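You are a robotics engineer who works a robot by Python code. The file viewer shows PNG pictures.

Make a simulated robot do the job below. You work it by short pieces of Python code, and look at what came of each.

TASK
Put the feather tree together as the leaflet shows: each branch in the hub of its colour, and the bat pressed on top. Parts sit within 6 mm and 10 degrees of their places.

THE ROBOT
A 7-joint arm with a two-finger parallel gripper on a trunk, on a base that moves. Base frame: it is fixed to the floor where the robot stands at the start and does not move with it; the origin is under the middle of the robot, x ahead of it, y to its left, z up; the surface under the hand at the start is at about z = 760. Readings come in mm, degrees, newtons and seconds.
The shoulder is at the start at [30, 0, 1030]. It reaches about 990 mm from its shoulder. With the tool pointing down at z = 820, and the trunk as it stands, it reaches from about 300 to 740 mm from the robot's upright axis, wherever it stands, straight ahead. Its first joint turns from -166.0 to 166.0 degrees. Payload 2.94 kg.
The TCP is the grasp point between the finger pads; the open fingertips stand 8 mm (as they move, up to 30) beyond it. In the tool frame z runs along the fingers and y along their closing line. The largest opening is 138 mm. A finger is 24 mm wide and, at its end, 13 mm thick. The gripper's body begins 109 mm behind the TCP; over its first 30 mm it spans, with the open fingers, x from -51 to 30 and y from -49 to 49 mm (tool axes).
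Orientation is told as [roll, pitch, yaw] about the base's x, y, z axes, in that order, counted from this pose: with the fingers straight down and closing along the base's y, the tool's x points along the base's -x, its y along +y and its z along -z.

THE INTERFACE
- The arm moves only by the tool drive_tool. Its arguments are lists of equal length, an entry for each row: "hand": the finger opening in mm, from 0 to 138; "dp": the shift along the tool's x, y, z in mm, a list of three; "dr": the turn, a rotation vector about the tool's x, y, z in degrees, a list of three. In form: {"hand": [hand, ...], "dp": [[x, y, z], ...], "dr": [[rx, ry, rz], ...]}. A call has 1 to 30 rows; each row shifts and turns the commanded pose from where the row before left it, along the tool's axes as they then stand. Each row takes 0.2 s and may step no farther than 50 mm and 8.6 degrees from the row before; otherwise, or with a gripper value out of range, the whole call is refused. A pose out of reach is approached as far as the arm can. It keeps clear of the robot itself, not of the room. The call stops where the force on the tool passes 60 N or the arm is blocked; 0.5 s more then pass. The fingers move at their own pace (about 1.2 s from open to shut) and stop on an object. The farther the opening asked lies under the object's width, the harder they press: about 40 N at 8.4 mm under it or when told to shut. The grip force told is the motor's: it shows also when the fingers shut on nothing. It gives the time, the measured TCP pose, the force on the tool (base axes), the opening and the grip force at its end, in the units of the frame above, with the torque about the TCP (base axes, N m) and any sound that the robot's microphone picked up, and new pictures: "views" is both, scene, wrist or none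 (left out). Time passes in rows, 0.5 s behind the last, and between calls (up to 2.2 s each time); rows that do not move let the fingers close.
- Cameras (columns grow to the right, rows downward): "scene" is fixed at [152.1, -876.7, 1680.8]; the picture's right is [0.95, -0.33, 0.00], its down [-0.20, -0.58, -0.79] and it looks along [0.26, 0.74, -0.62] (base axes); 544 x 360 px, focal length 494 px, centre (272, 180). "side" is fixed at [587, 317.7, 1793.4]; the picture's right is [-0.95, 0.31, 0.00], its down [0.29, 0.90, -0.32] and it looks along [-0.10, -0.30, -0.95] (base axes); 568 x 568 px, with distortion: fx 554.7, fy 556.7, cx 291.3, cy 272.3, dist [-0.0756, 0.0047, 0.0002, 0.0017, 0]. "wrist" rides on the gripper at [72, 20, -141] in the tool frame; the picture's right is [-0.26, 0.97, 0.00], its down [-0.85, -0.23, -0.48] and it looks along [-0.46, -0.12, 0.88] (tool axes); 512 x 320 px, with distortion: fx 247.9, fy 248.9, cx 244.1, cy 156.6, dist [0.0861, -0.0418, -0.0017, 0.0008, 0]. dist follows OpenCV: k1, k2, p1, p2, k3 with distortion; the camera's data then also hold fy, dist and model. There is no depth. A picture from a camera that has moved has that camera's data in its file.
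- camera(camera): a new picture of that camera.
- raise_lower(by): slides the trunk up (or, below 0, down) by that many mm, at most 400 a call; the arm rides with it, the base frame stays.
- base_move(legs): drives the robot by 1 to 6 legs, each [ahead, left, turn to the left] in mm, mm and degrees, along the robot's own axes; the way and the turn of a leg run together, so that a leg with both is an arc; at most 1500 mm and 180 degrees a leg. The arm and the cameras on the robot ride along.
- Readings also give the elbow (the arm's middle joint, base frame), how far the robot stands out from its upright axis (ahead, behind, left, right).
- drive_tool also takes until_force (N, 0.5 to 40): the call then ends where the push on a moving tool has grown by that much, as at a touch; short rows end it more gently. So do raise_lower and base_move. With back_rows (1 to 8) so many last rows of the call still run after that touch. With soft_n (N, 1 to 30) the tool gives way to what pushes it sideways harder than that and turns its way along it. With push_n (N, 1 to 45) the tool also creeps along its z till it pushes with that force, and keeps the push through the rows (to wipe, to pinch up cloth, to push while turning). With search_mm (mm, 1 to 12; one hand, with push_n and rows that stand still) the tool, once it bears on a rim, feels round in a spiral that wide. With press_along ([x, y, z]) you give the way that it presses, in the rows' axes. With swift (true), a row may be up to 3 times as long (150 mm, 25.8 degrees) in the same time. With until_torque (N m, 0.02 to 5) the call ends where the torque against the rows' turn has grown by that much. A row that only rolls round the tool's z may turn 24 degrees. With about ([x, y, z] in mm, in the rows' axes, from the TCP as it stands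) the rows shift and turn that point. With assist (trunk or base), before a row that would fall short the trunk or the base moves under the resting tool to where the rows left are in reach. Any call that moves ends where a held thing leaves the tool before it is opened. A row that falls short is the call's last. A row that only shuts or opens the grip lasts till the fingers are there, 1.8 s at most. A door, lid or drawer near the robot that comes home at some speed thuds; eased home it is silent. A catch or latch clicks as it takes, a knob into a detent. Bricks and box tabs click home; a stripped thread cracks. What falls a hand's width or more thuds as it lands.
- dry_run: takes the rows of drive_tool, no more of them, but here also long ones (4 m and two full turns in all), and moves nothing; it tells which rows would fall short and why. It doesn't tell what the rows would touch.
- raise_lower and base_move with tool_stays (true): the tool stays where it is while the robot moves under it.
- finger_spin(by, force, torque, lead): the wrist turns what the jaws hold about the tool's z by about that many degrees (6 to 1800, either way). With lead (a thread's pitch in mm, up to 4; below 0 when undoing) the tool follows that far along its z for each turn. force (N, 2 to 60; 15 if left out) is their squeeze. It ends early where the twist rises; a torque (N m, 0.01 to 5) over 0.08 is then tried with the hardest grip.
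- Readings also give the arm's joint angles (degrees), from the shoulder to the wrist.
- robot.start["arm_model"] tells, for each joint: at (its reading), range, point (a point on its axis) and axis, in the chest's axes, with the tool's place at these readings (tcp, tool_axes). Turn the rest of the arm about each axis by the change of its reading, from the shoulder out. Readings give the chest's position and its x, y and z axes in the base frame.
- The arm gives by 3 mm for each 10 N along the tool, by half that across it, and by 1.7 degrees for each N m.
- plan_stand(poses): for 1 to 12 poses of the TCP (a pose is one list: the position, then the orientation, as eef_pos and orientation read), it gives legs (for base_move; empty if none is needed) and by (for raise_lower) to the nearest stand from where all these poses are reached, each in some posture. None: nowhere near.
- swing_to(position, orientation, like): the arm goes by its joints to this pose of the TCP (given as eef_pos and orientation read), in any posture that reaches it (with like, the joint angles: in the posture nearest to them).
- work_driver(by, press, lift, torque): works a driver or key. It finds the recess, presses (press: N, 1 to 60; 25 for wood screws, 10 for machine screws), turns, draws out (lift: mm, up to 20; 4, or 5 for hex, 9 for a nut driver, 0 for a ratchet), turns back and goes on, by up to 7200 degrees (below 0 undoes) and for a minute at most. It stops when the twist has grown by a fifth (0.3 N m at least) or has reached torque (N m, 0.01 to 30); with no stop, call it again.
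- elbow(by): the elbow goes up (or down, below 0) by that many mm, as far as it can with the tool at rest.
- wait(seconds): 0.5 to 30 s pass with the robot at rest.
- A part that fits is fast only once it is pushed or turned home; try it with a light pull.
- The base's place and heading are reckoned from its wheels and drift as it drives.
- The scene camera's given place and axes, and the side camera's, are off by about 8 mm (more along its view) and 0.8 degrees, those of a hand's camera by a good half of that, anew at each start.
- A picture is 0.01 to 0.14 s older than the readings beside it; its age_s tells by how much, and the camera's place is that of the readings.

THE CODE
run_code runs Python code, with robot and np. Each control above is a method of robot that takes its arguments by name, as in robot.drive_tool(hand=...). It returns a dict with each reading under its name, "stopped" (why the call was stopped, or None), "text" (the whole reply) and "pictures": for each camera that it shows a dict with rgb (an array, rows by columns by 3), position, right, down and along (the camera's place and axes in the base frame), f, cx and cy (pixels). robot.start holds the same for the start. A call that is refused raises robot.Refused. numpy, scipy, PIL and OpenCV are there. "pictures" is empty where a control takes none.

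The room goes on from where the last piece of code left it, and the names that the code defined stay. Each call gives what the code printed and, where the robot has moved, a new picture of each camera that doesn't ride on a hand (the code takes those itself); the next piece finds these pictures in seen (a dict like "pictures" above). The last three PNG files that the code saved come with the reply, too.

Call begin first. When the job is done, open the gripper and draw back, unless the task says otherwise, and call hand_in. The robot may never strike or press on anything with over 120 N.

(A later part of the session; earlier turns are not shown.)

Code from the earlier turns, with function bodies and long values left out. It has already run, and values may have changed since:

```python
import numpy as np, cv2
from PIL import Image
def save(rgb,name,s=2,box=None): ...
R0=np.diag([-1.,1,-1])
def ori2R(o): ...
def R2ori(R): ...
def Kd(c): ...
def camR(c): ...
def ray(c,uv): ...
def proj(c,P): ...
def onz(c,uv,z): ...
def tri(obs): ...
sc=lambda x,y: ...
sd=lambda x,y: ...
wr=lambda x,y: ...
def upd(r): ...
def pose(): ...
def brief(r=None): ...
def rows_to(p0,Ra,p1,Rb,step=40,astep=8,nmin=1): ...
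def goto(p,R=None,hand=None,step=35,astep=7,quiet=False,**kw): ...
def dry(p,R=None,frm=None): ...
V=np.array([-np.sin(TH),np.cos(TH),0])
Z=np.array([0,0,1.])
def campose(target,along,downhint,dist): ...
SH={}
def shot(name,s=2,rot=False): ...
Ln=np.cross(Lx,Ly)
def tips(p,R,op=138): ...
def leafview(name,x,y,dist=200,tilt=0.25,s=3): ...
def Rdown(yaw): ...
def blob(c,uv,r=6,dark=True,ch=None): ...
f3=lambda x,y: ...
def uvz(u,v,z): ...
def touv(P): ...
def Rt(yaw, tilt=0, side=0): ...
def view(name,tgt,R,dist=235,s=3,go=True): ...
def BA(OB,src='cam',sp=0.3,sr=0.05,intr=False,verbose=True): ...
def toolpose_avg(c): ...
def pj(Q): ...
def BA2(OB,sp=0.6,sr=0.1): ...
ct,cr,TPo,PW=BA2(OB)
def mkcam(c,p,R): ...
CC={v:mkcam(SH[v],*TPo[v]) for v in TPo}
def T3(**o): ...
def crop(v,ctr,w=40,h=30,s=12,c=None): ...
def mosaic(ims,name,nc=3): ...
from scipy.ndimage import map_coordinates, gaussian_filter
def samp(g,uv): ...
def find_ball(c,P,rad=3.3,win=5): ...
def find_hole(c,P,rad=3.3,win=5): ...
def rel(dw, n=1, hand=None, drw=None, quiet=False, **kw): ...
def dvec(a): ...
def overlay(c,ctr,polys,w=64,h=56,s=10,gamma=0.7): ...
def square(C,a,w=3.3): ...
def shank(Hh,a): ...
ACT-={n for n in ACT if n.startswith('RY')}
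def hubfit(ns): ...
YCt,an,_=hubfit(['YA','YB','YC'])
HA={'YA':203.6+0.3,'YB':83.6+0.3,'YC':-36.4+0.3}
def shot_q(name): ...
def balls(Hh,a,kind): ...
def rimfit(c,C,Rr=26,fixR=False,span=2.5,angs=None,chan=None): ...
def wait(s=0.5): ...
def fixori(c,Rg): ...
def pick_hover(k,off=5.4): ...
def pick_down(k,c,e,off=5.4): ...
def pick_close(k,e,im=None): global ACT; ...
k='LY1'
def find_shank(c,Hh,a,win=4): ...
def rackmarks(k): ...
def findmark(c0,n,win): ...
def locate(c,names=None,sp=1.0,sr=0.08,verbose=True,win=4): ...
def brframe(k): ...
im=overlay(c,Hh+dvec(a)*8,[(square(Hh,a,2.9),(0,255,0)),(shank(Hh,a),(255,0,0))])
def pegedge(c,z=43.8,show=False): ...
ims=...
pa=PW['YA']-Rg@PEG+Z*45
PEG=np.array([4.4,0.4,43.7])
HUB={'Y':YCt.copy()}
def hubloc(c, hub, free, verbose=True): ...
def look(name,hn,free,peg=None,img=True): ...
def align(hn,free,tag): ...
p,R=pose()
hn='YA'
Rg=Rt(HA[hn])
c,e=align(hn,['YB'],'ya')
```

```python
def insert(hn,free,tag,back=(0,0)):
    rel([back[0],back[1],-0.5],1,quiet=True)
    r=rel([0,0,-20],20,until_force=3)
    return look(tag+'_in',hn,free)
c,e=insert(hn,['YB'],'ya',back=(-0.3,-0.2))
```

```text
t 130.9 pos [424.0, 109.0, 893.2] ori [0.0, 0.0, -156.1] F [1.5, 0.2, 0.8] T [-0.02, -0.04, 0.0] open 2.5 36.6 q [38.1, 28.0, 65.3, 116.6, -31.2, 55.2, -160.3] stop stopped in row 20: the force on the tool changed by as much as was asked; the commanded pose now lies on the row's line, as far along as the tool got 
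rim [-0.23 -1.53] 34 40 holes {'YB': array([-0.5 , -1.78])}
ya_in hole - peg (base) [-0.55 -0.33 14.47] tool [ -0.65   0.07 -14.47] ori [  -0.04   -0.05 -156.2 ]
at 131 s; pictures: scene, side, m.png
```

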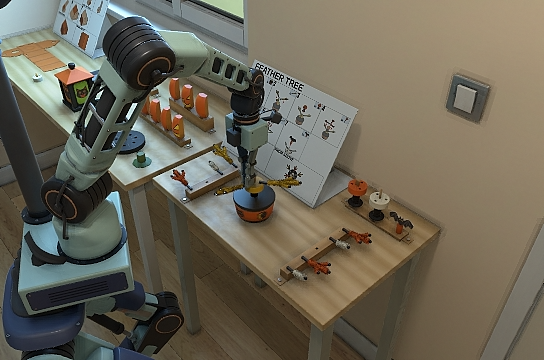

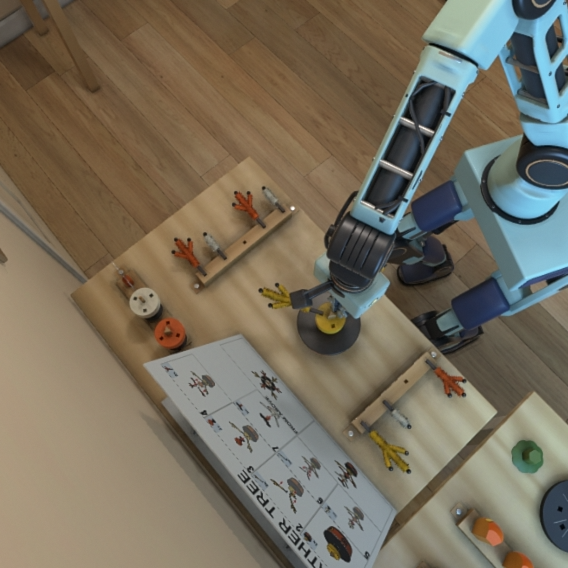

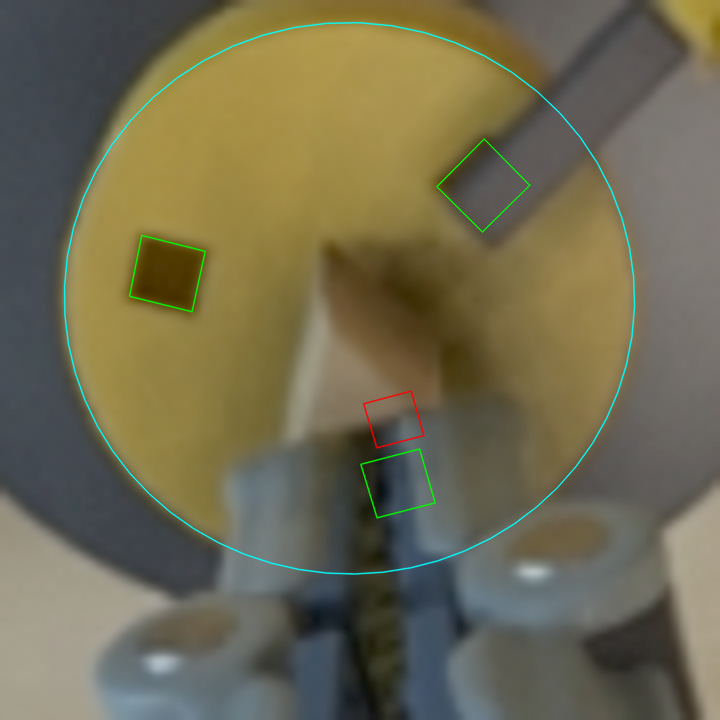

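```python
def release(hn,tag,up=45):
    rel([0,0,0],2,hand=8.5,quiet=True)
    rel([0,0,3],2,hand=12,quiet=True)
    rel([0,0,up],3,hand=24,quiet=True); wait()
    c=hubloc(shot_q(tag+'_rel'),hn[0],[]); 
    out=[]
    for B in balls(PW[hn],HA[hn],hn[0]):
        o=find_ball(c,B,win=7)
        if o: out.append(((o[0]-proj(c,B)[0]).round(1).tolist(),round(o[1],2)))
    print('ball offsets px',out); save(c['rgb'],'rel.png',1.5); return c
release(hn,'ya')
p,R=pose(); goto([p[0],p[1],985],quiet=True)
goto(uvz(480,60,985),Rt(150),quiet=True)
goto(uvz(520,104,940),Rt(113.6),quiet=True,hand=14)
r=upd(robot.elbow(by=100)); brief(); print(r['elbow'])
k='LY2'
c,e=pick_hover(k,6)
c,e,im=pick_down(k,c,e,6)
Image.fromarray(im).save('m.png')
```

```text
rim [ 0.35 -1.01] 47 48 holes {}
ball offsets px [([0.6, 0.1], np.float64(0.44)), ([5.2, 3.7], np.float64(0.3)), ([0.5, -0.1], np.float64(0.58))]
t 139.4 pos [434.8, 301.9, 940.1] ori [0.0, -0.2, 113.4] F [-0.6, -1.2, 0.0] T [0.02, 0.01, 0.02] open 14.1 0.0 q [-14.9, 26.7, 29.0, 93.3, -13.8, 63.6, -66.0] stop None 
[207.2, 64.1, 1340.7]
located with 8 marks; shift [-0.13  0.84 -0.74  0.02 -0.02  0.03] res {'SLO': 0.2, 'LW_m': 0.3, 'LO_f': 0.6, 'LY2_f': 0.5, 'Q_LY1': 0.6, 'SLY2': 0.8, 'SLW': 0.7, 'LO_m': 0.5}
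hover err [  2.02   0.56 -14.49] [ -0.26   0.1  114.  ]
err [ 0.36  0.19 -7.62]
touch: True
located with 6 marks; shift [-0.14  0.42 -0.9   0.   -0.01  0.01] res {'SLO': 0.2, 'LW_m': 0.4, 'LO_f': 1.0, 'LY2_f': 0.4, 'Q_LY1': 0.8, 'SLW': 0.8}
down err [-0.71 -0.09  0.5 ] [ -0.24   0.17 113.95]
at 146 s; pictures: scene, side, rel.png, m.png
```

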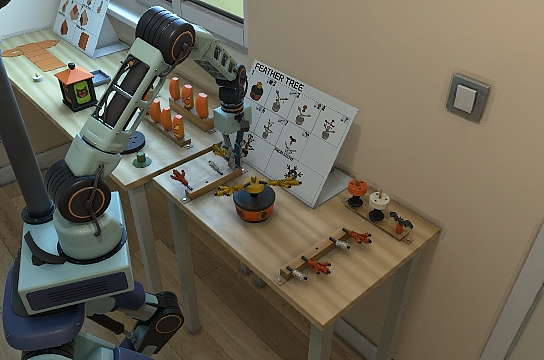

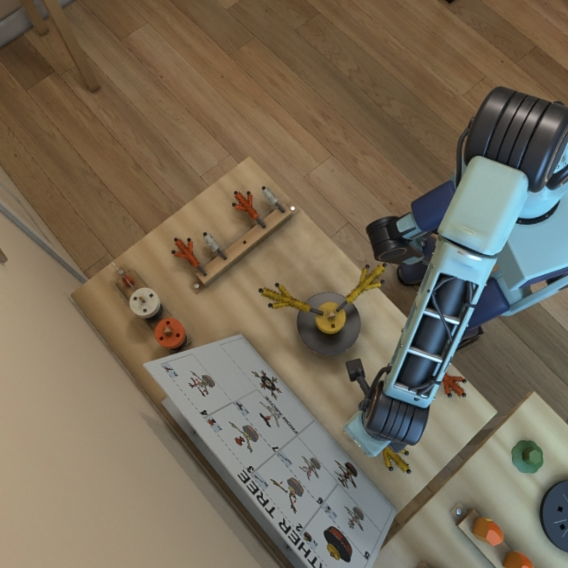

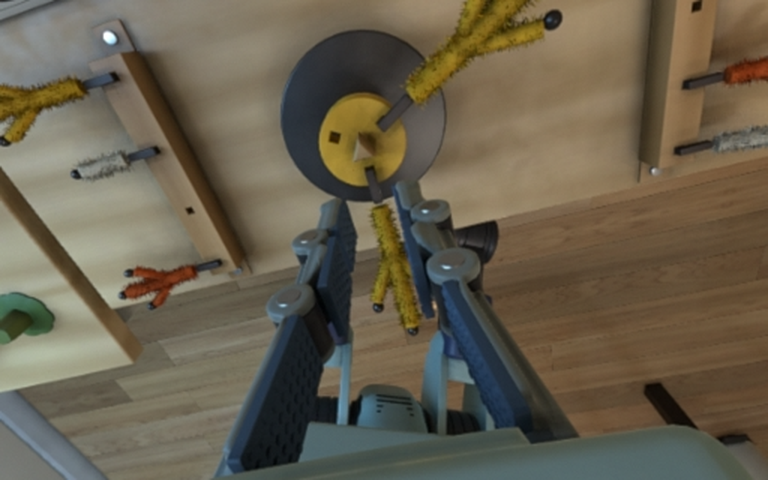

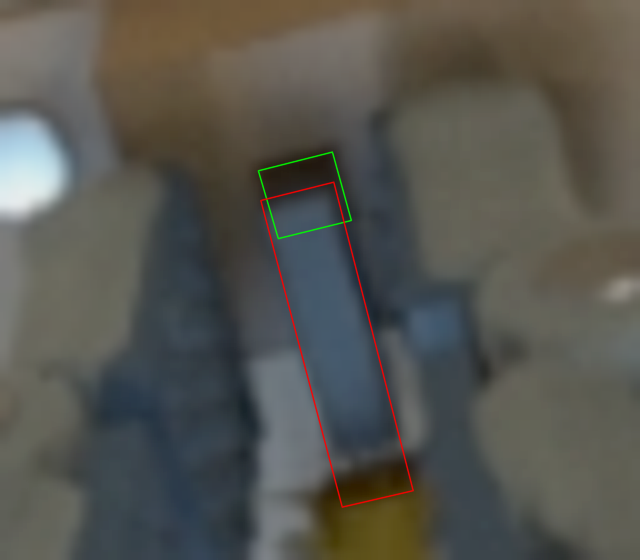

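```python
def pick_close(k,e,im=None):
    global ACT
    Hh,a=brframe(k)
    rel([e[0]*.8,e[1]*.8,0],1,quiet=True,hand=9)
    rel([0,0,0],3,hand=0,quiet=True); wait(); brief()
    ACT-={n for n in ACT if n.startswith(k+'_') or n=='S'+k}
    g=locate(shot_q(k+'_g'),names=rackmarks(k),verbose=False)
    rel([0,0,18],6,until_force=12,quiet=True); rel([0,0,22],2); wait()
    c=locate(shot_q(k+'_u'),names=rackmarks(k),verbose=False)
    o=find_hole(c,Hh); Hq=onz(c,o[0],784); print('hole seen at',touv(Hq),o[1],'shank was',touv(Hh))
    PW['Q_'+k]=Hq; ACT.add('Q_'+k)
    ht=g['tR'].T@(Hq-g['tp']); print('hole in tool at grip',ht,'edge',pegedge(c))
    ims=[cv2.resize(SH[n]['rgb'][112:142,232:262],None,fx=14,fy=14,interpolation=cv2.INTER_CUBIC) for n in ['k5','x',k+'_u']]
    mosaic(ims,'m.png')
    return ht,pegedge(c)
ht,pe=pick_close(k,e)
```

```text
t 152.7 pos [439.5, 303.3, 814.4] ori [-0.2, 0.2, 113.9] F [1.9, -2.7, 0.7] T [-0.02, -0.08, 0.02] open 2.9 19.3 q [-18.3, 37.6, 24.8, 98.7, -20.7, 48.1, -61.5] stop None 
t 155.2 pos [440.2, 305.9, 854.4] ori [-0.3, 0.0, 114.0] F [0.4, -0.4, -0.4] T [0.0, 0.01, 0.01] open 2.9 19.2 q [-17.0, 34.0, 26.6, 97.4, -18.5, 52.8, -63.2] stop None 
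hole seen at [526.09  98.61 784.  ] 0.6 shank was [525.91  98.74 784.  ]
hole in tool at grip [ 4.13  0.03 29.7 ] edge (np.float64(7.02), np.float64(0.2), 60)
at 156 s; pictures: scene, side, m.png
```

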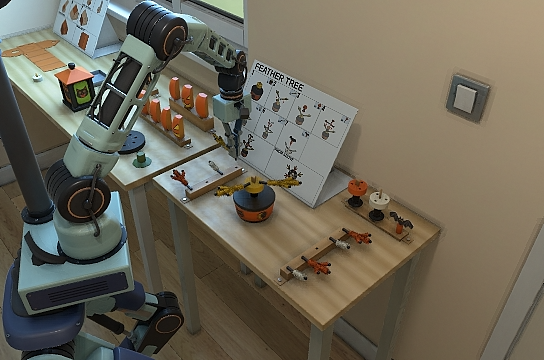

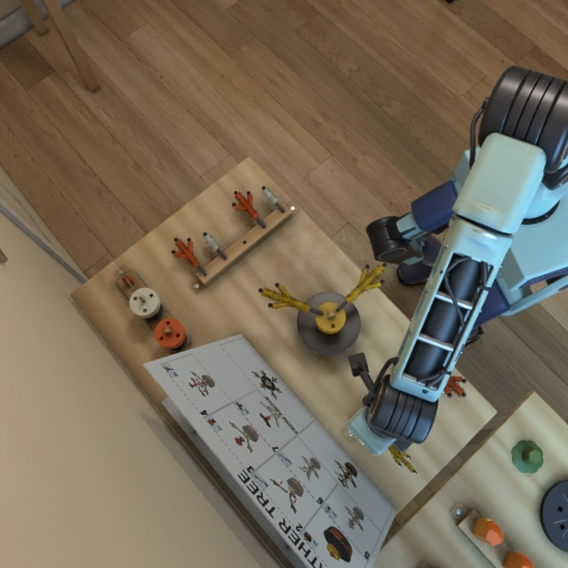

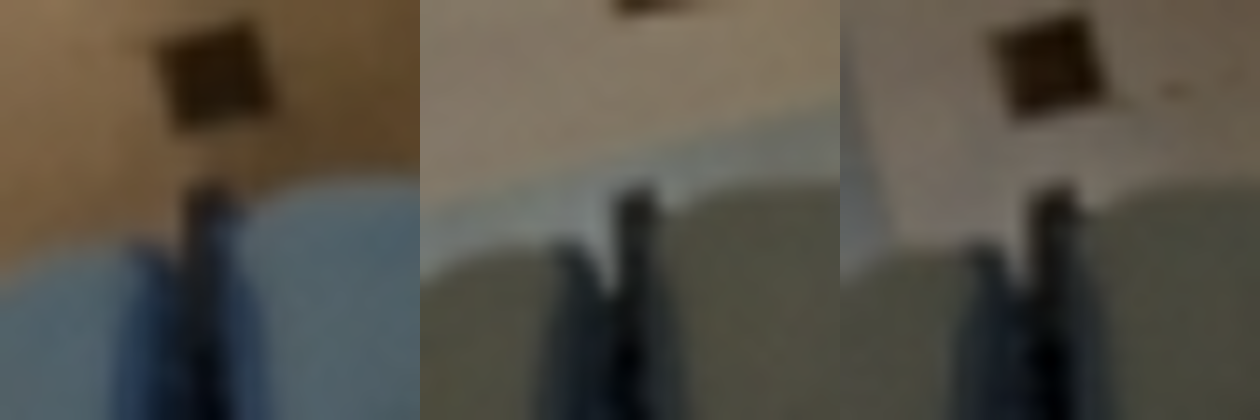

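```python
PEG=np.array([4.4,0.3,43.9])
def align(hn,free,tag):
    wait()
    c,e=look(tag+'_1',hn,free); 
    rel([e[0],e[1],e[2]+9],2,quiet=True,drw=fixori(c,Rt(HA[hn]))); wait()
    c,e=look(tag+'_2',hn,free)
    rel([e[0]*.7,e[1]*.7,e[2]+5],2,quiet=True); wait()
    c,e=look(tag+'_3',hn,free)
    rel([e[0]*.7,e[1]*.7,e[2]+2.3],2,quiet=True); wait()
    c,e=look(tag+'_4',hn,free)
    return c,e
p,R=pose(); goto([p[0]-15,p[1]-7,975],quiet=True)
hn='YB'; Rg=Rt(HA[hn])
goto(PW[hn]-Rg@PEG+Z*65,Rg)
goto(PW[hn]-Rg@PEG+Z*17,Rg,step=12,quiet=True)
c,e=align(hn,[],'yb')
```

```text
t 158.3 pos [446.8, 139.8, 973.1] ori [0.0, 0.3, 83.9] F [-0.4, 1.1, 0.3] T [-0.02, 0.07, -0.01] open 2.9 19.7 q [-0.4, 13.5, 21.1, 104.2, -5.7, 63.4, -60.3] stop None 
rim [-0.26  0.2 ] 26 32 holes {}
yb_1 hole - peg (base) [ -1.43  -0.23 -15.56] tool [ 0.37  1.44 15.56] ori [-0.16  0.03 84.01]
rim [-0.04  0.36] 22 24 holes {}
yb_2 hole - peg (base) [-0.07 -0.01 -9.5 ] tool [0.02 0.1  9.5 ] ori [-0.18  0.   83.95]
rim [ 0.08 -0.26] 19 21 holes {}
yb_3 hole - peg (base) [ 0.75 -0.24 -5.57] tool [ 0.15 -0.76  5.57] ori [-0.14  0.06 83.99]
rim [-0.08 -0.12] 16 16 holes {}
yb_4 hole - peg (base) [-0.38 -0.09 -2.13] tool [0.12 0.38 2.13] ori [-0.17  0.06 84.01]
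at 164 s; pictures: scene, side, m.png
```

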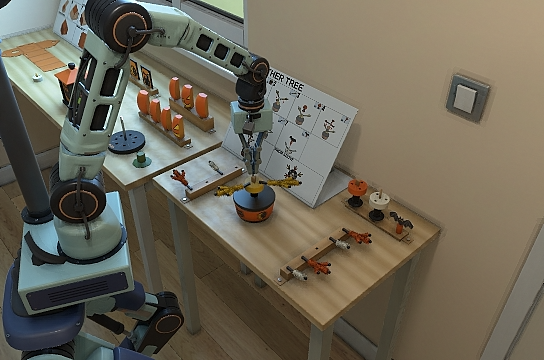

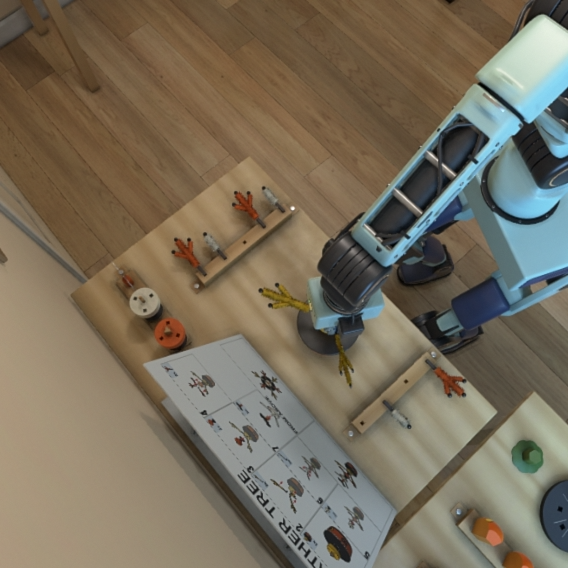

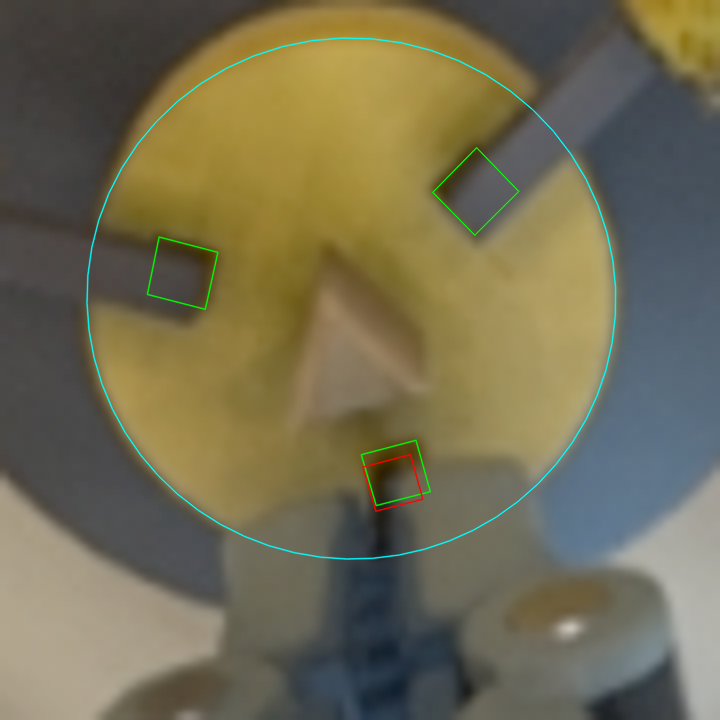

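```python
c,e=insert(hn,[],'yb',back=(e[0]*.6,e[1]*.6))
if e[2]>13: release(hn,'yb',up=70)
```

```text
t 168.6 pos [447.2, 139.6, 892.1] ori [-0.2, 0.1, 84.0] F [-0.5, -0.1, 0.1] T [0.02, -0.01, -0.02] open 2.9 19.7 q [-1.4, 19.5, 20.0, 110.9, -8.6, 50.8, -58.1] stop stopped in row 18: the force on the tool changed by as much as was asked; the commanded pose now lies on the row's line, as far along as the tool got 
rim [ 0.43 -0.06] 17 23 holes {}
yb_in hole - peg (base) [-0.5   0.36 15.61] tool [ -0.29   0.49 -15.61] ori [-0.17  0.05 84.  ]
rim [-0.31  0.37] 45 46 holes {}
ball offsets px [([0.2, -0.2], np.float64(0.5)), ([2.9, 7.5], np.float64(0.27)), ([0.4, -0.6], np.float64(0.57))]
at 171 s; pictures: scene, side, m.png, rel.png
```

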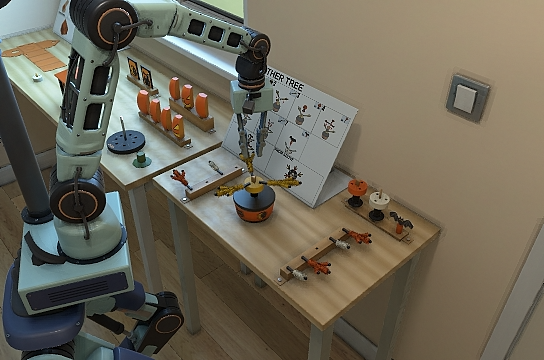

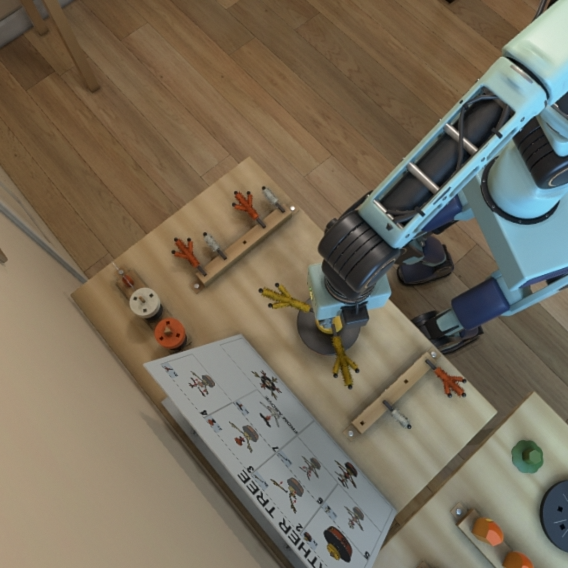

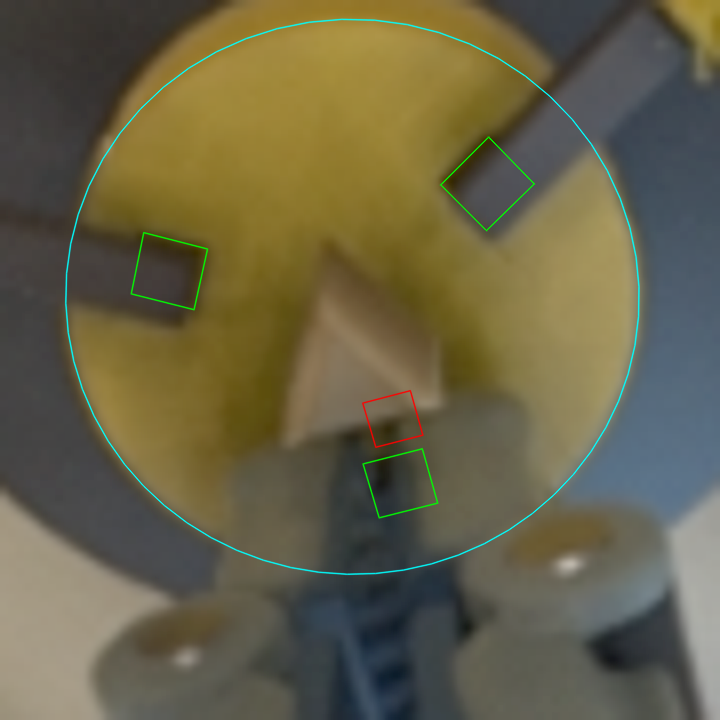

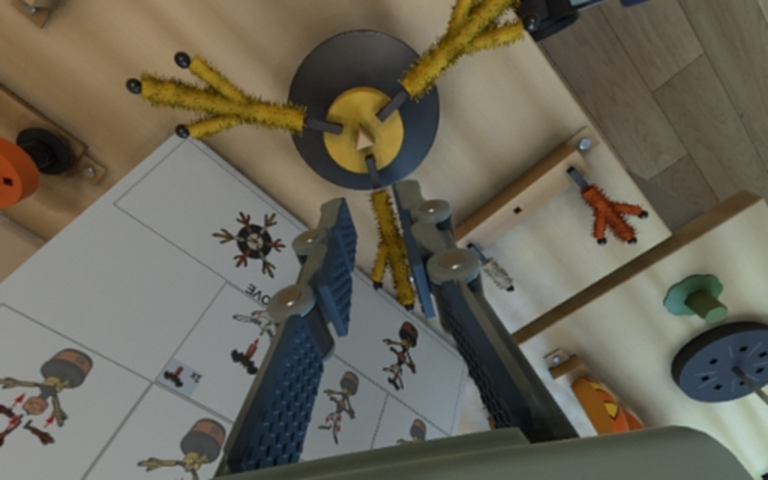

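```python
TV=[]
for i,(yaw,z) in enumerate([(113.6,958),(50,958),(-20,958)]):
    goto(np.array([YCt[0],YCt[1],z]),Rt(yaw),hand=70,quiet=True); wait()
    c=hubloc(shot_q('t%d'%i),'Y',[]); TV.append(c)
    if i==0: save(c['rgb'],'w.png',2)
for hn_ in ['YA','YB','YC']:
    for j,B in enumerate(balls(PW[hn_],HA[hn_],'Y')):
        obs=[]
        for c in TV:
            o=find_ball(c,B,win=4)
            if o and o[1]>0.45: obs.append((c,o[0]))
        if len(obs)>1:
            P,e=tri(obs); print(hn_,j,P-B,e)
        elif obs: print(hn_,j,'one',onz(*obs[0],B[2])-B)
# pot lid rim
for z in [808,812,816,820]:
    print(z,[ (np.round(rimfit(c,np.array([YCt[0],YCt[1],z]),55,span=4,angs=np.arange(0,360,3))[0][:2]-YCt[:2],1).tolist(), np.round(rimfit(c,np.array([YCt[0],YCt[1],z]),55,span=4,angs=np.arange(0,360,3))[1:],1).tolist()) for c in TV])
OCt,an,rr=hubfit(['OA','OB','OC']); print(OCt,touv(OCt),an,rr)
WCt,an,rr=hubfit(['WA','WB','WC']); print(WCt,touv(WCt),an,rr)
dry(OCt+Z*12,Rt(113.6))
```

```text
rim [-0.1   0.55] 42 42 holes {}
rim [0.48 0.59] 43 44 holes {}
rim [1.26 0.02] 42 47 holes {}
YA 0 one [0.12 0.14 0.  ]
YA 1 one [-0.16  0.05  0.  ]
YA 2 one [-0.27 -0.09  0.  ]
YB 0 [-0.52 -0.17 -0.43] [[0.4, -0.3], [0.7, 0.3]]
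YB 1 [ 0.21  0.42 -0.57] [[-0.3, 0.2], [-0.5, -0.2]]
YB 2 [-0.15  1.55 -2.37] [[-0.2, 0.0], [0.3, -0.2], [-0.1, 0.2]]
YC 0 one [0.93 0.   0.  ]
YC 1 one [0.98 0.13 0.  ]
YC 2 [ 0.87 -0.04  0.19] [[-0.2, -0.0], [0.1, 0.1], [-0.2, -0.1]]
808 [([-0.3, 2.4], [59.7, 58.0, 71.0]), ([1.7, 1.0], [59.4, 61.0, 87.0]), ([1.8, -1.4], [59.5, 84.0, 101.0])]
812 [([-0.1, 1.2], [58.8, 57.0, 72.0]), ([0.9, 0.6], [58.8, 67.0, 86.0]), ([0.9, -0.8], [58.8, 80.0, 102.0])]
816 [([0.1, 0.0], [58.0, 60.0, 72.0]), ([-0.0, -0.1], [58.1, 71.0, 88.0]), ([-0.1, -0.1], [58.0, 78.0, 100.0])]
820 [([0.3, -1.1], [57.2, 62.0, 73.0]), ([-1.0, -0.8], [57.3, 71.0, 89.0]), ([-1.0, 0.5], [57.2, 80.0, 101.0])]
[720.86  50.12 837.45] [ 680.63 -242.67  837.45] [np.float64(23.53561592442825), np.float64(143.78978710938253), np.float64(-96.02842317978018)] [16.94 17.04 16.92]
[750.51 -18.58 837.26] [ 680.3  -317.49  837.26] [np.float64(-157.07856142752732), np.float64(82.37123347238911), np.float64(-36.963405267442404)] [17.23 17.09 17.02]
every row is in reach
at 179 s; pictures: scene, side, w.png
```

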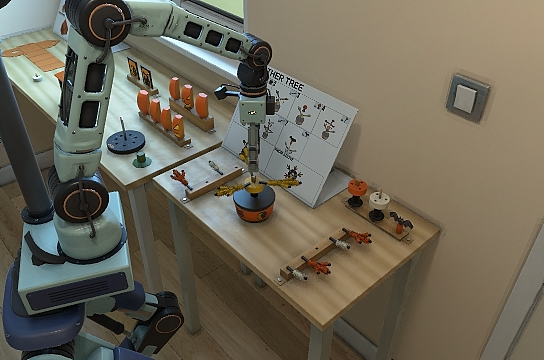

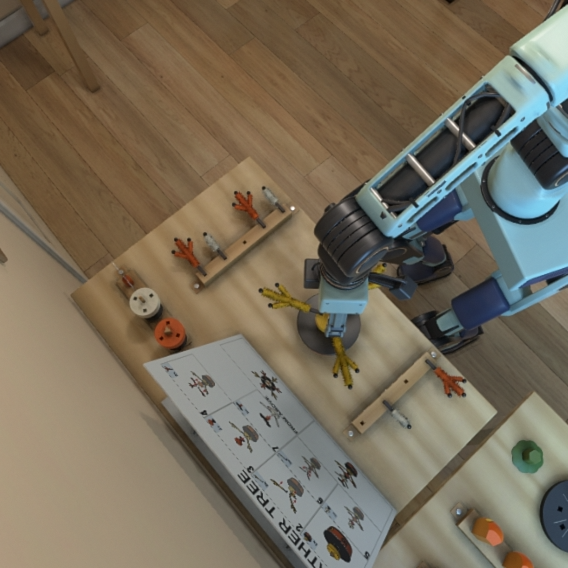

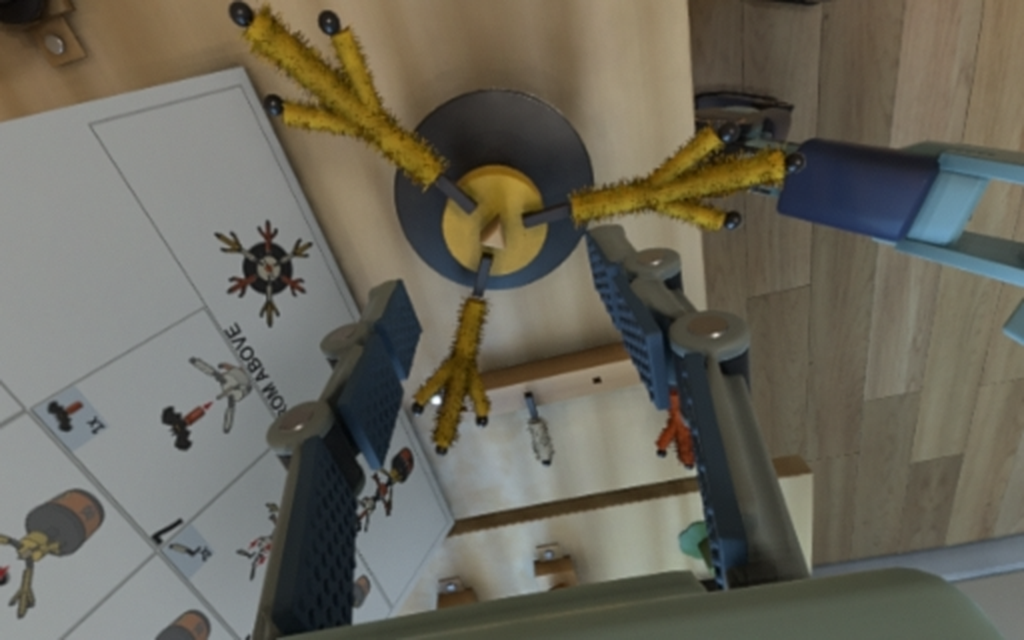

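```python
print('leaf br',T3(h1=(1062,32),b2=(1280,330),p0=(615,630),p2=(361,370),f6=(1029,388)))
for n in ['l1','l2','l4']: CC[n]=mkcam(SH[n],*toolpose_avg(SH[n]))
Lb=uvz(*T3(h1=(1062,32),b2=(1280,330),p0=(615,630),p2=(361,370),f6=(1029,388))[0])
o,v=ray(CC['l1'],f3(141,885)); t=((Lb-o)@Ln)/(v@Ln); print('leaf tr',touv(o+t*v))
def circ(C,r,z=None):
    C=np.array(C,float); 
    if z is not None: C[2]=z
    th=np.linspace(0,2*np.pi,50); return C+r*np.stack([np.cos(th),np.sin(th),0*th],1)
ims=[]
for v,C in [('b3',OCt),('l4',OCt),('h1',OCt),('b3',WCt),('b2',WCt),('h2',WCt)]:
    ims.append(overlay(CC[v],np.array([C[0],C[1],810]),[(circ(C,26),(0,255,0)),(circ(C,26,817.4),(0,255,0)),(circ(C,21,766),(255,0,0)),(circ(C,21,771),(255,255,0))],w=90,h=100,s=5,gamma=0.55))
mosaic(ims,'m.png')
```

```text
leaf br (array([ 583.22, -172.29,  762.22]), [[0.2, 0.6], [0.2, 0.5], [-0.2, -0.6], [-0.1, 0.4], [-0.4, -0.3]])
leaf tr [ 732.57 -173.49 1024.92]
at 179 s; pictures: m.png
```

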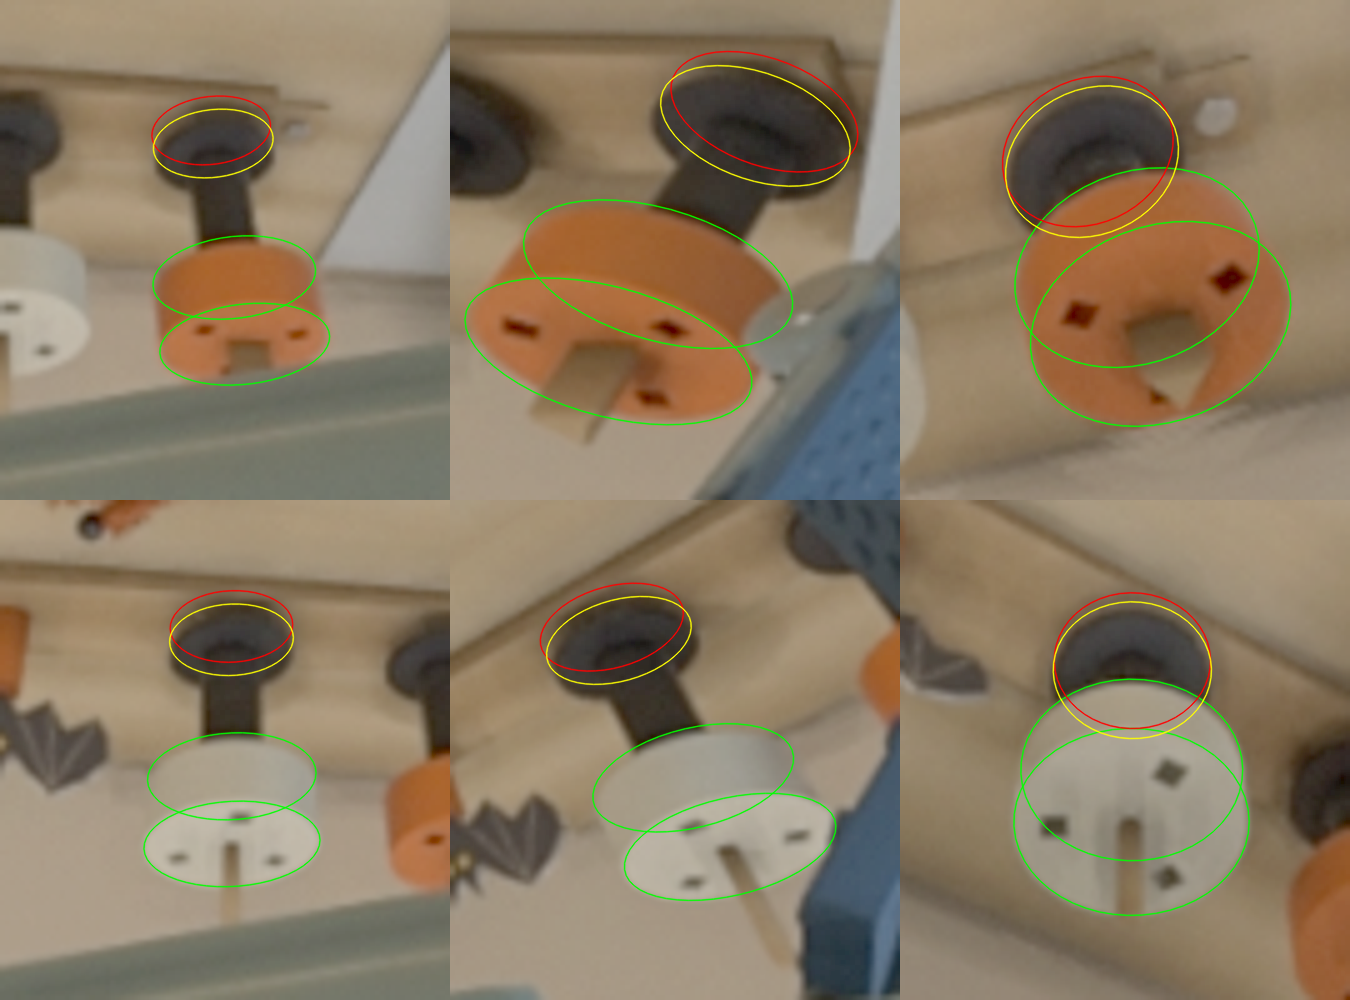

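```python
HUB['O']=OCt.copy(); HUB['W']=WCt.copy()
for n,a_ in dict(OA=23.7,OB=143.7,OC=-96.3).items(): HA[n]=a_; PW[n]=OCt+17*dvec(a_)
for n,a_ in dict(WA=203.0,WB=83.0,WC=-37.0).items(): HA[n]=a_; PW[n]=WCt+17*dvec(a_)
goto(uvz(470,-150,1000),Rt(50),quiet=True)
goto(uvz(560,-275,980),Rt(113.6),quiet=True)
goto(uvz(680,-265,930),Rt(113.6),quiet=True)
goto(OCt+Z*65-V*2,Rt(113.6),step=12,until_force=5); wait()
def hublook(name,hub,free,dz):
    c=hubloc(shot_q(name),hub,free); e=HUB[hub]+Z*dz-c['tp']; print('err uv',touv(e),R2ori(c['tR'])); return c,e
c,e=hublook('o1','O',['OA','OB','OC'],12)
save(c['rgb'],'w.png',2)
```

```text
t 187.6 pos [723.4, 47.2, 902.1] ori [0.0, -0.1, 113.4] F [-0.4, 0.2, 0.1] T [-0.01, -0.01, -0.03] open 69.3 0.0 q [-0.4, 68.1, 18.5, 21.7, -17.0, 91.3, -106.3] stop None 
rim [-0.72  0.5 ] 43 51 holes {'OA': array([-1.6 ,  0.87]), 'OB': array([-0.18,  0.34]), 'OC': array([-0.94,  0.85])}
err uv [ -1.03   4.21 -53.02] [  0.05  -0.19 113.37]
at 188 s; pictures: scene, side, w.png
```

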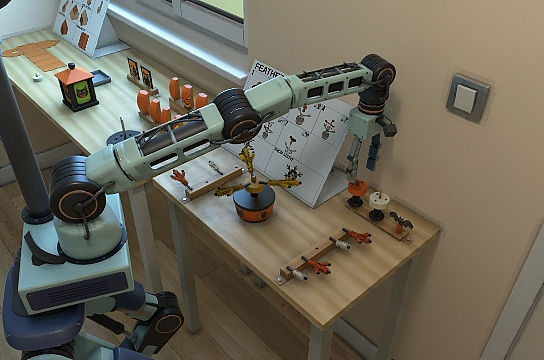

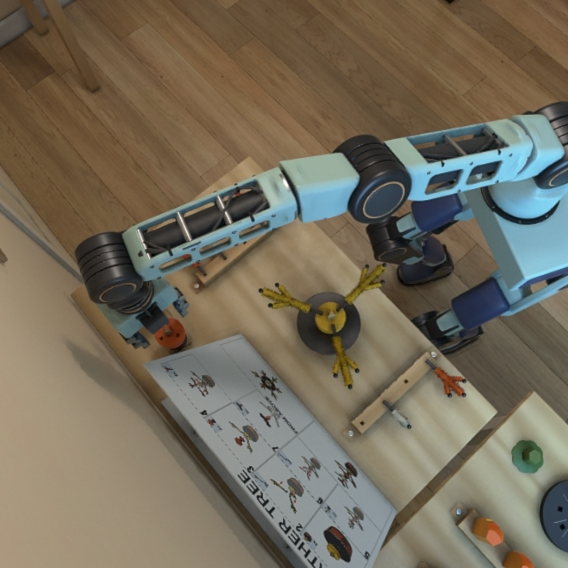

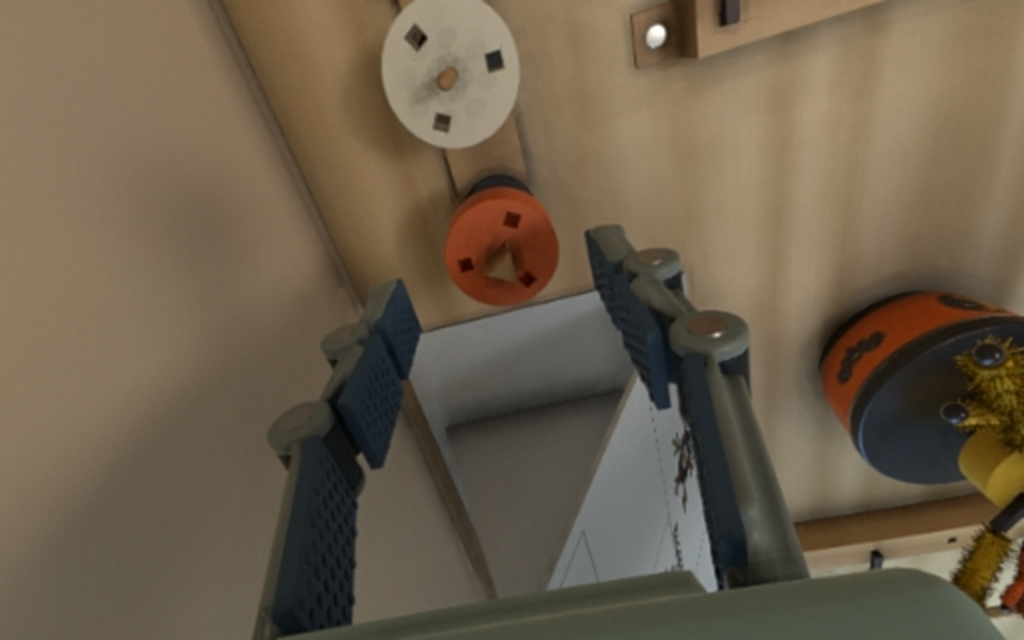

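```python
rel([e[0],e[1],-25],4,until_force=4,quiet=True,drw=fixori(c,Rt(113.6))); wait()
c,e=hublook('o2','O',['OA','OB','OC'],12)
rel([e[0],e[1],e[2]+8],4,until_force=4,quiet=True); wait()
c,e=hublook('o3','O',['OA','OB','OC'],12)
rel([e[0]*.8,e[1]*.8,e[2]],4,until_force=4); wait()
c,e=hublook('o4','O',['OA','OB','OC'],12)
save(c['rgb'],'w.png',2)
```

```text
rim [-0.46 -0.05] 35 51 holes {'OA': array([-1.24,  0.37]), 'OB': array([0.05, 0.14]), 'OC': array([-0.69,  0.51])}
err uv [  1.88  -0.63 -26.26] [ -0.25   0.18 113.93]
rim [-0.7   0.51] 40 51 holes {'OA': array([-1.33,  0.89]), 'OB': array([-0.05,  0.51]), 'OC': array([-0.96,  0.91])}
err uv [-1.17  0.55 -8.48] [ -0.31   0.14 113.94]
t 193.2 pos [720.8, 51.0, 850.2] ori [-0.3, 0.2, 113.9] F [-1.1, 0.7, -0.4] T [-0.03, 0.01, -0.02] open 69.3 0.1 q [1.1, 66.0, 18.4, 34.9, -17.1, 80.3, -104.5] stop None 
rim [ 0.06 -0.06] 46 51 holes {'OA': array([-0.53,  0.26]), 'OB': array([ 0.57, -0.09]), 'OC': array([-0.19,  0.25])}
err uv [-0.79 -0.18 -0.83] [ -0.29   0.22 113.89]
at 194 s; pictures: scene, side, w.png
```

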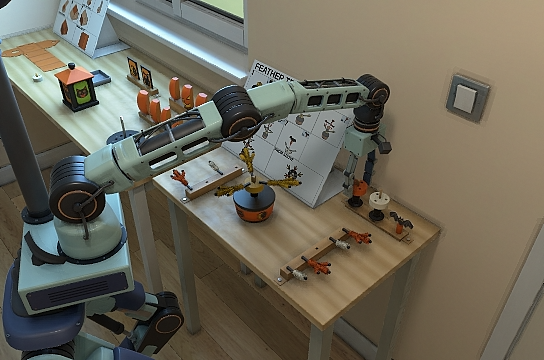

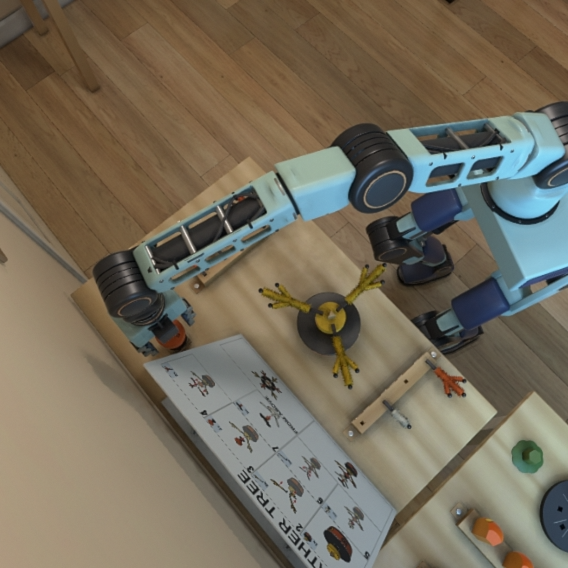

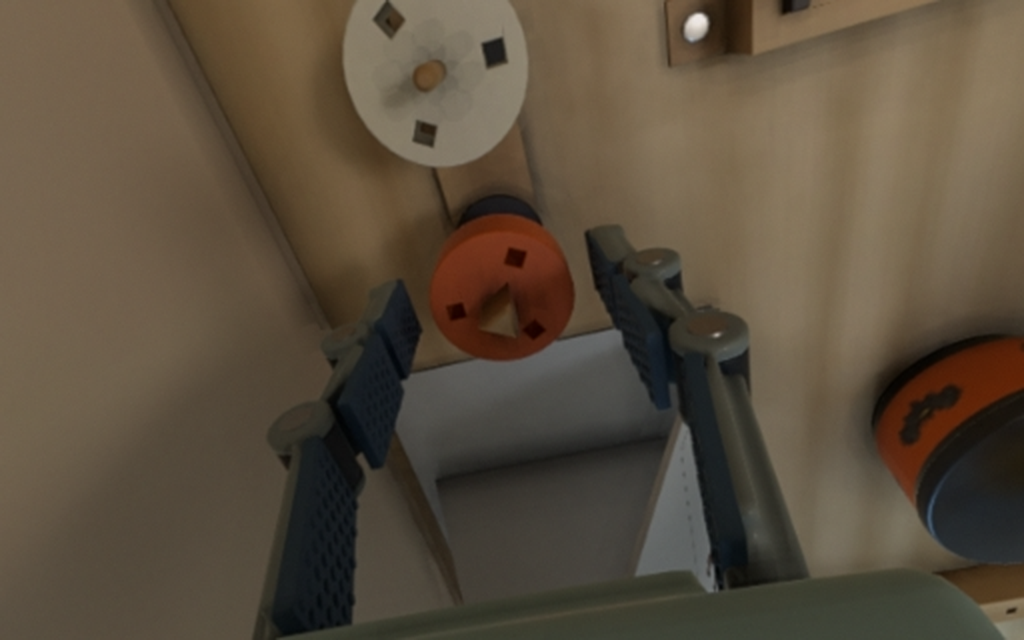

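```python
rel([e[0]*.7,e[1]*.7,-0.5],1,quiet=True,hand=58)
rel([0,0,0],3,hand=43); wait(); brief()
c,e=hublook('o5','O',['OA','OB','OC'],12)
GO=c['tR'].T@(OCt-c['tp']); print('hub top in tool',GO)
r=rel([0,0,12],6,until_force=12)
r=rel([0,0,24],6,until_force=12); wait()
c=shot_q('o6'); c=mkcam(c,*toolpose_avg(c))
top=c['tp']+c['tR']@GO
print(rimfit(c,top,26,True)[0]-top)
im1=overlay(c,top-Z*25,[(circ(top,26),(0,255,0)),(circ(top,26,top[2]-19),(0,255,0)),(circ(top,21,top[2]-65.4),(255,0,0))],w=100,h=120,s=7,gamma=0.55)
Image.fromarray(im1).save('m.png')
```

```text
t 195.2 pos [721.1, 51.2, 848.8] ori [-0.3, 0.2, 113.9] F [-0.5, -0.7, 0.3] T [0.0, -0.03, 0.01] open 51.1 32.1 q [1.2, 65.8, 18.4, 35.7, -17.1, 79.9, -104.4] stop None 
t 195.7 pos [721.1, 51.2, 848.8] ori [-0.3, 0.2, 113.9] F [-0.8, -0.5, 0.0] T [0.0, 0.0, -0.01] open 51.1 32.0 q [1.2, 65.8, 18.4, 35.7, -17.1, 79.9, -104.4] stop None 
rim [-0.18 -0.41] 38 51 holes {'OA': array([-0.58,  0.21]), 'OB': array([ 0.32, -0.28]), 'OC': array([-0.38,  0.04])}
err uv [-0.08 -0.97  0.84] [ -0.25   0.18 113.88]
hub top in tool [ 0.93  0.13 11.16]
t 197.3 pos [721.6, 51.2, 861.5] ori [-0.3, 0.1, 113.9] F [-0.2, 0.1, 0.3] T [0.01, -0.01, 0.0] open 51.1 31.1 q [1.0, 65.6, 18.4, 33.9, -17.0, 81.7, -104.7] stop None 
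t 198.9 pos [719.6, 51.3, 885.7] ori [-0.3, 0.2, 113.9] F [-0.3, -0.1, -0.8] T [0.01, 0.01, 0.02] open 51.1 31.6 q [0.7, 64.7, 18.5, 31.6, -16.8, 84.9, -105.0] stop None 
[-0.02 -0.19  0.  ]
at 199 s; pictures: scene, side, m.png
```

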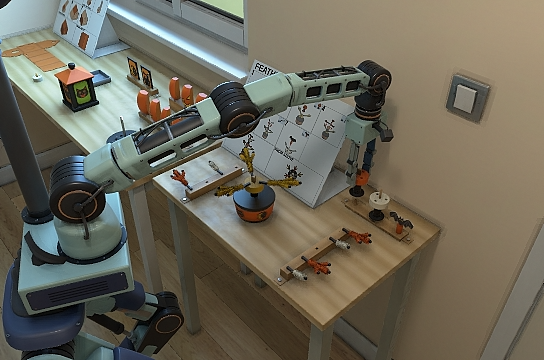

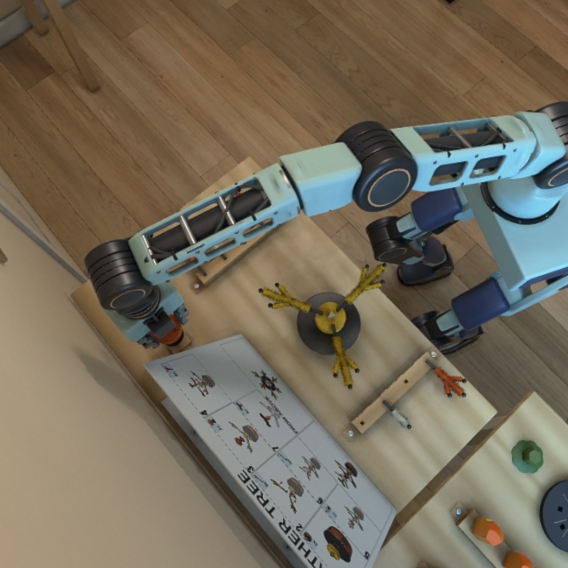

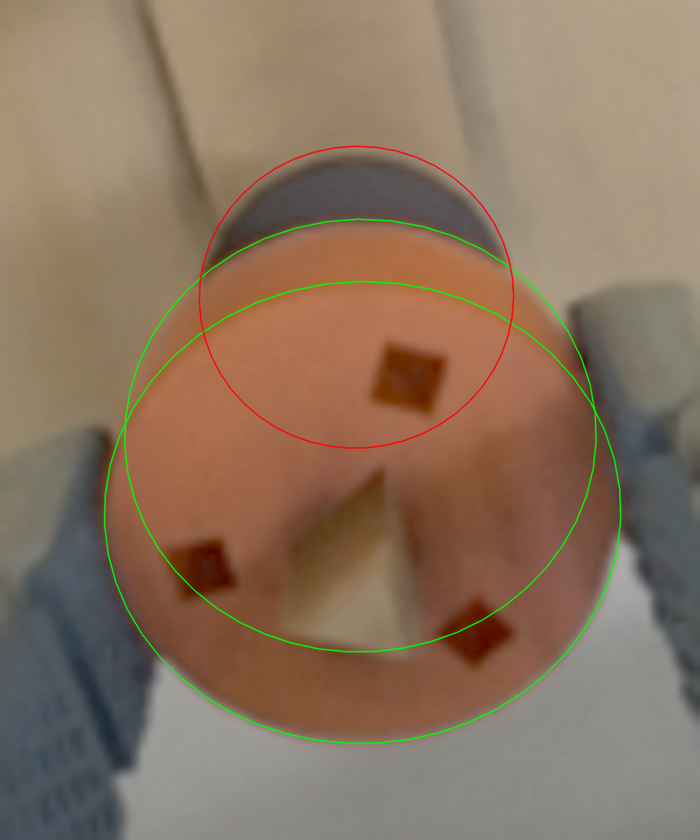

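```python
def flangefit(c,top,dz=64,r=20.5):
    C=top-c['tR'][:,2]*(-dz)
    return rimfit(c,C,r,True,span=3,angs=np.arange(135,226,3))
def toolcam(c): return mkcam(c,np.zeros(3),R0)
for n in ['o3','o4']:
    cc=hubloc(SH[n],'O',['OA','OB','OC'],verbose=False); f=rimfit(cc,OCt-Z*64,20.5,True,span=3,angs=np.arange(135,226,3)); print(n,cc['tR'].T@(f[0]-(OCt-Z*64)),f[2:])
for n in ['o5','o6']:
    cc=toolcam(SH[n]); top=R0@GO; t2=rimfit(cc,top,26,True)[0]; f=rimfit(cc,top-Z*64,20.5,True,span=3,angs=np.arange(135,226,3)); print(n,'top',R0.T@t2,'flange',R0.T@f[0],f[2:])
goto(uvz(670,-255,930),quiet=True,step=15)
goto(uvz(580,-250,1010),quiet=True)
Rg=Rt(113.6+0.5)
goto(YCt+Z*(71.5+11+55),Rg); wait()
c=shot('o7',2)
sc_=robot.camera(camera='scene')['pictures']['scene']; save(sc_['rgb'],'s.png',8,(215,120,305,225))
```

```text
o3 [-0.12 -0.13  0.  ] (28, 31)
o4 [0.08 0.02 0.  ] (27, 31)
o5 top [ 1.06  0.31 11.16] flange [ 0.75  0.31 75.16] (30, 31)
o6 top [ 1.07  0.28 11.16] flange [ 0.51  0.35 75.16] (31, 31)
t 204.0 pos [442.5, 115.4, 1002.3] ori [0.3, 0.3, 113.9] F [0.0, -0.5, -0.1] T [-0.03, 0.01, -0.02] open 51.1 31.3 q [7.3, 10.7, 26.2, 103.3, -5.5, 67.4, -93.2] stop None
at 204 s; pictures: scene, side, o7.png, s.png
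```

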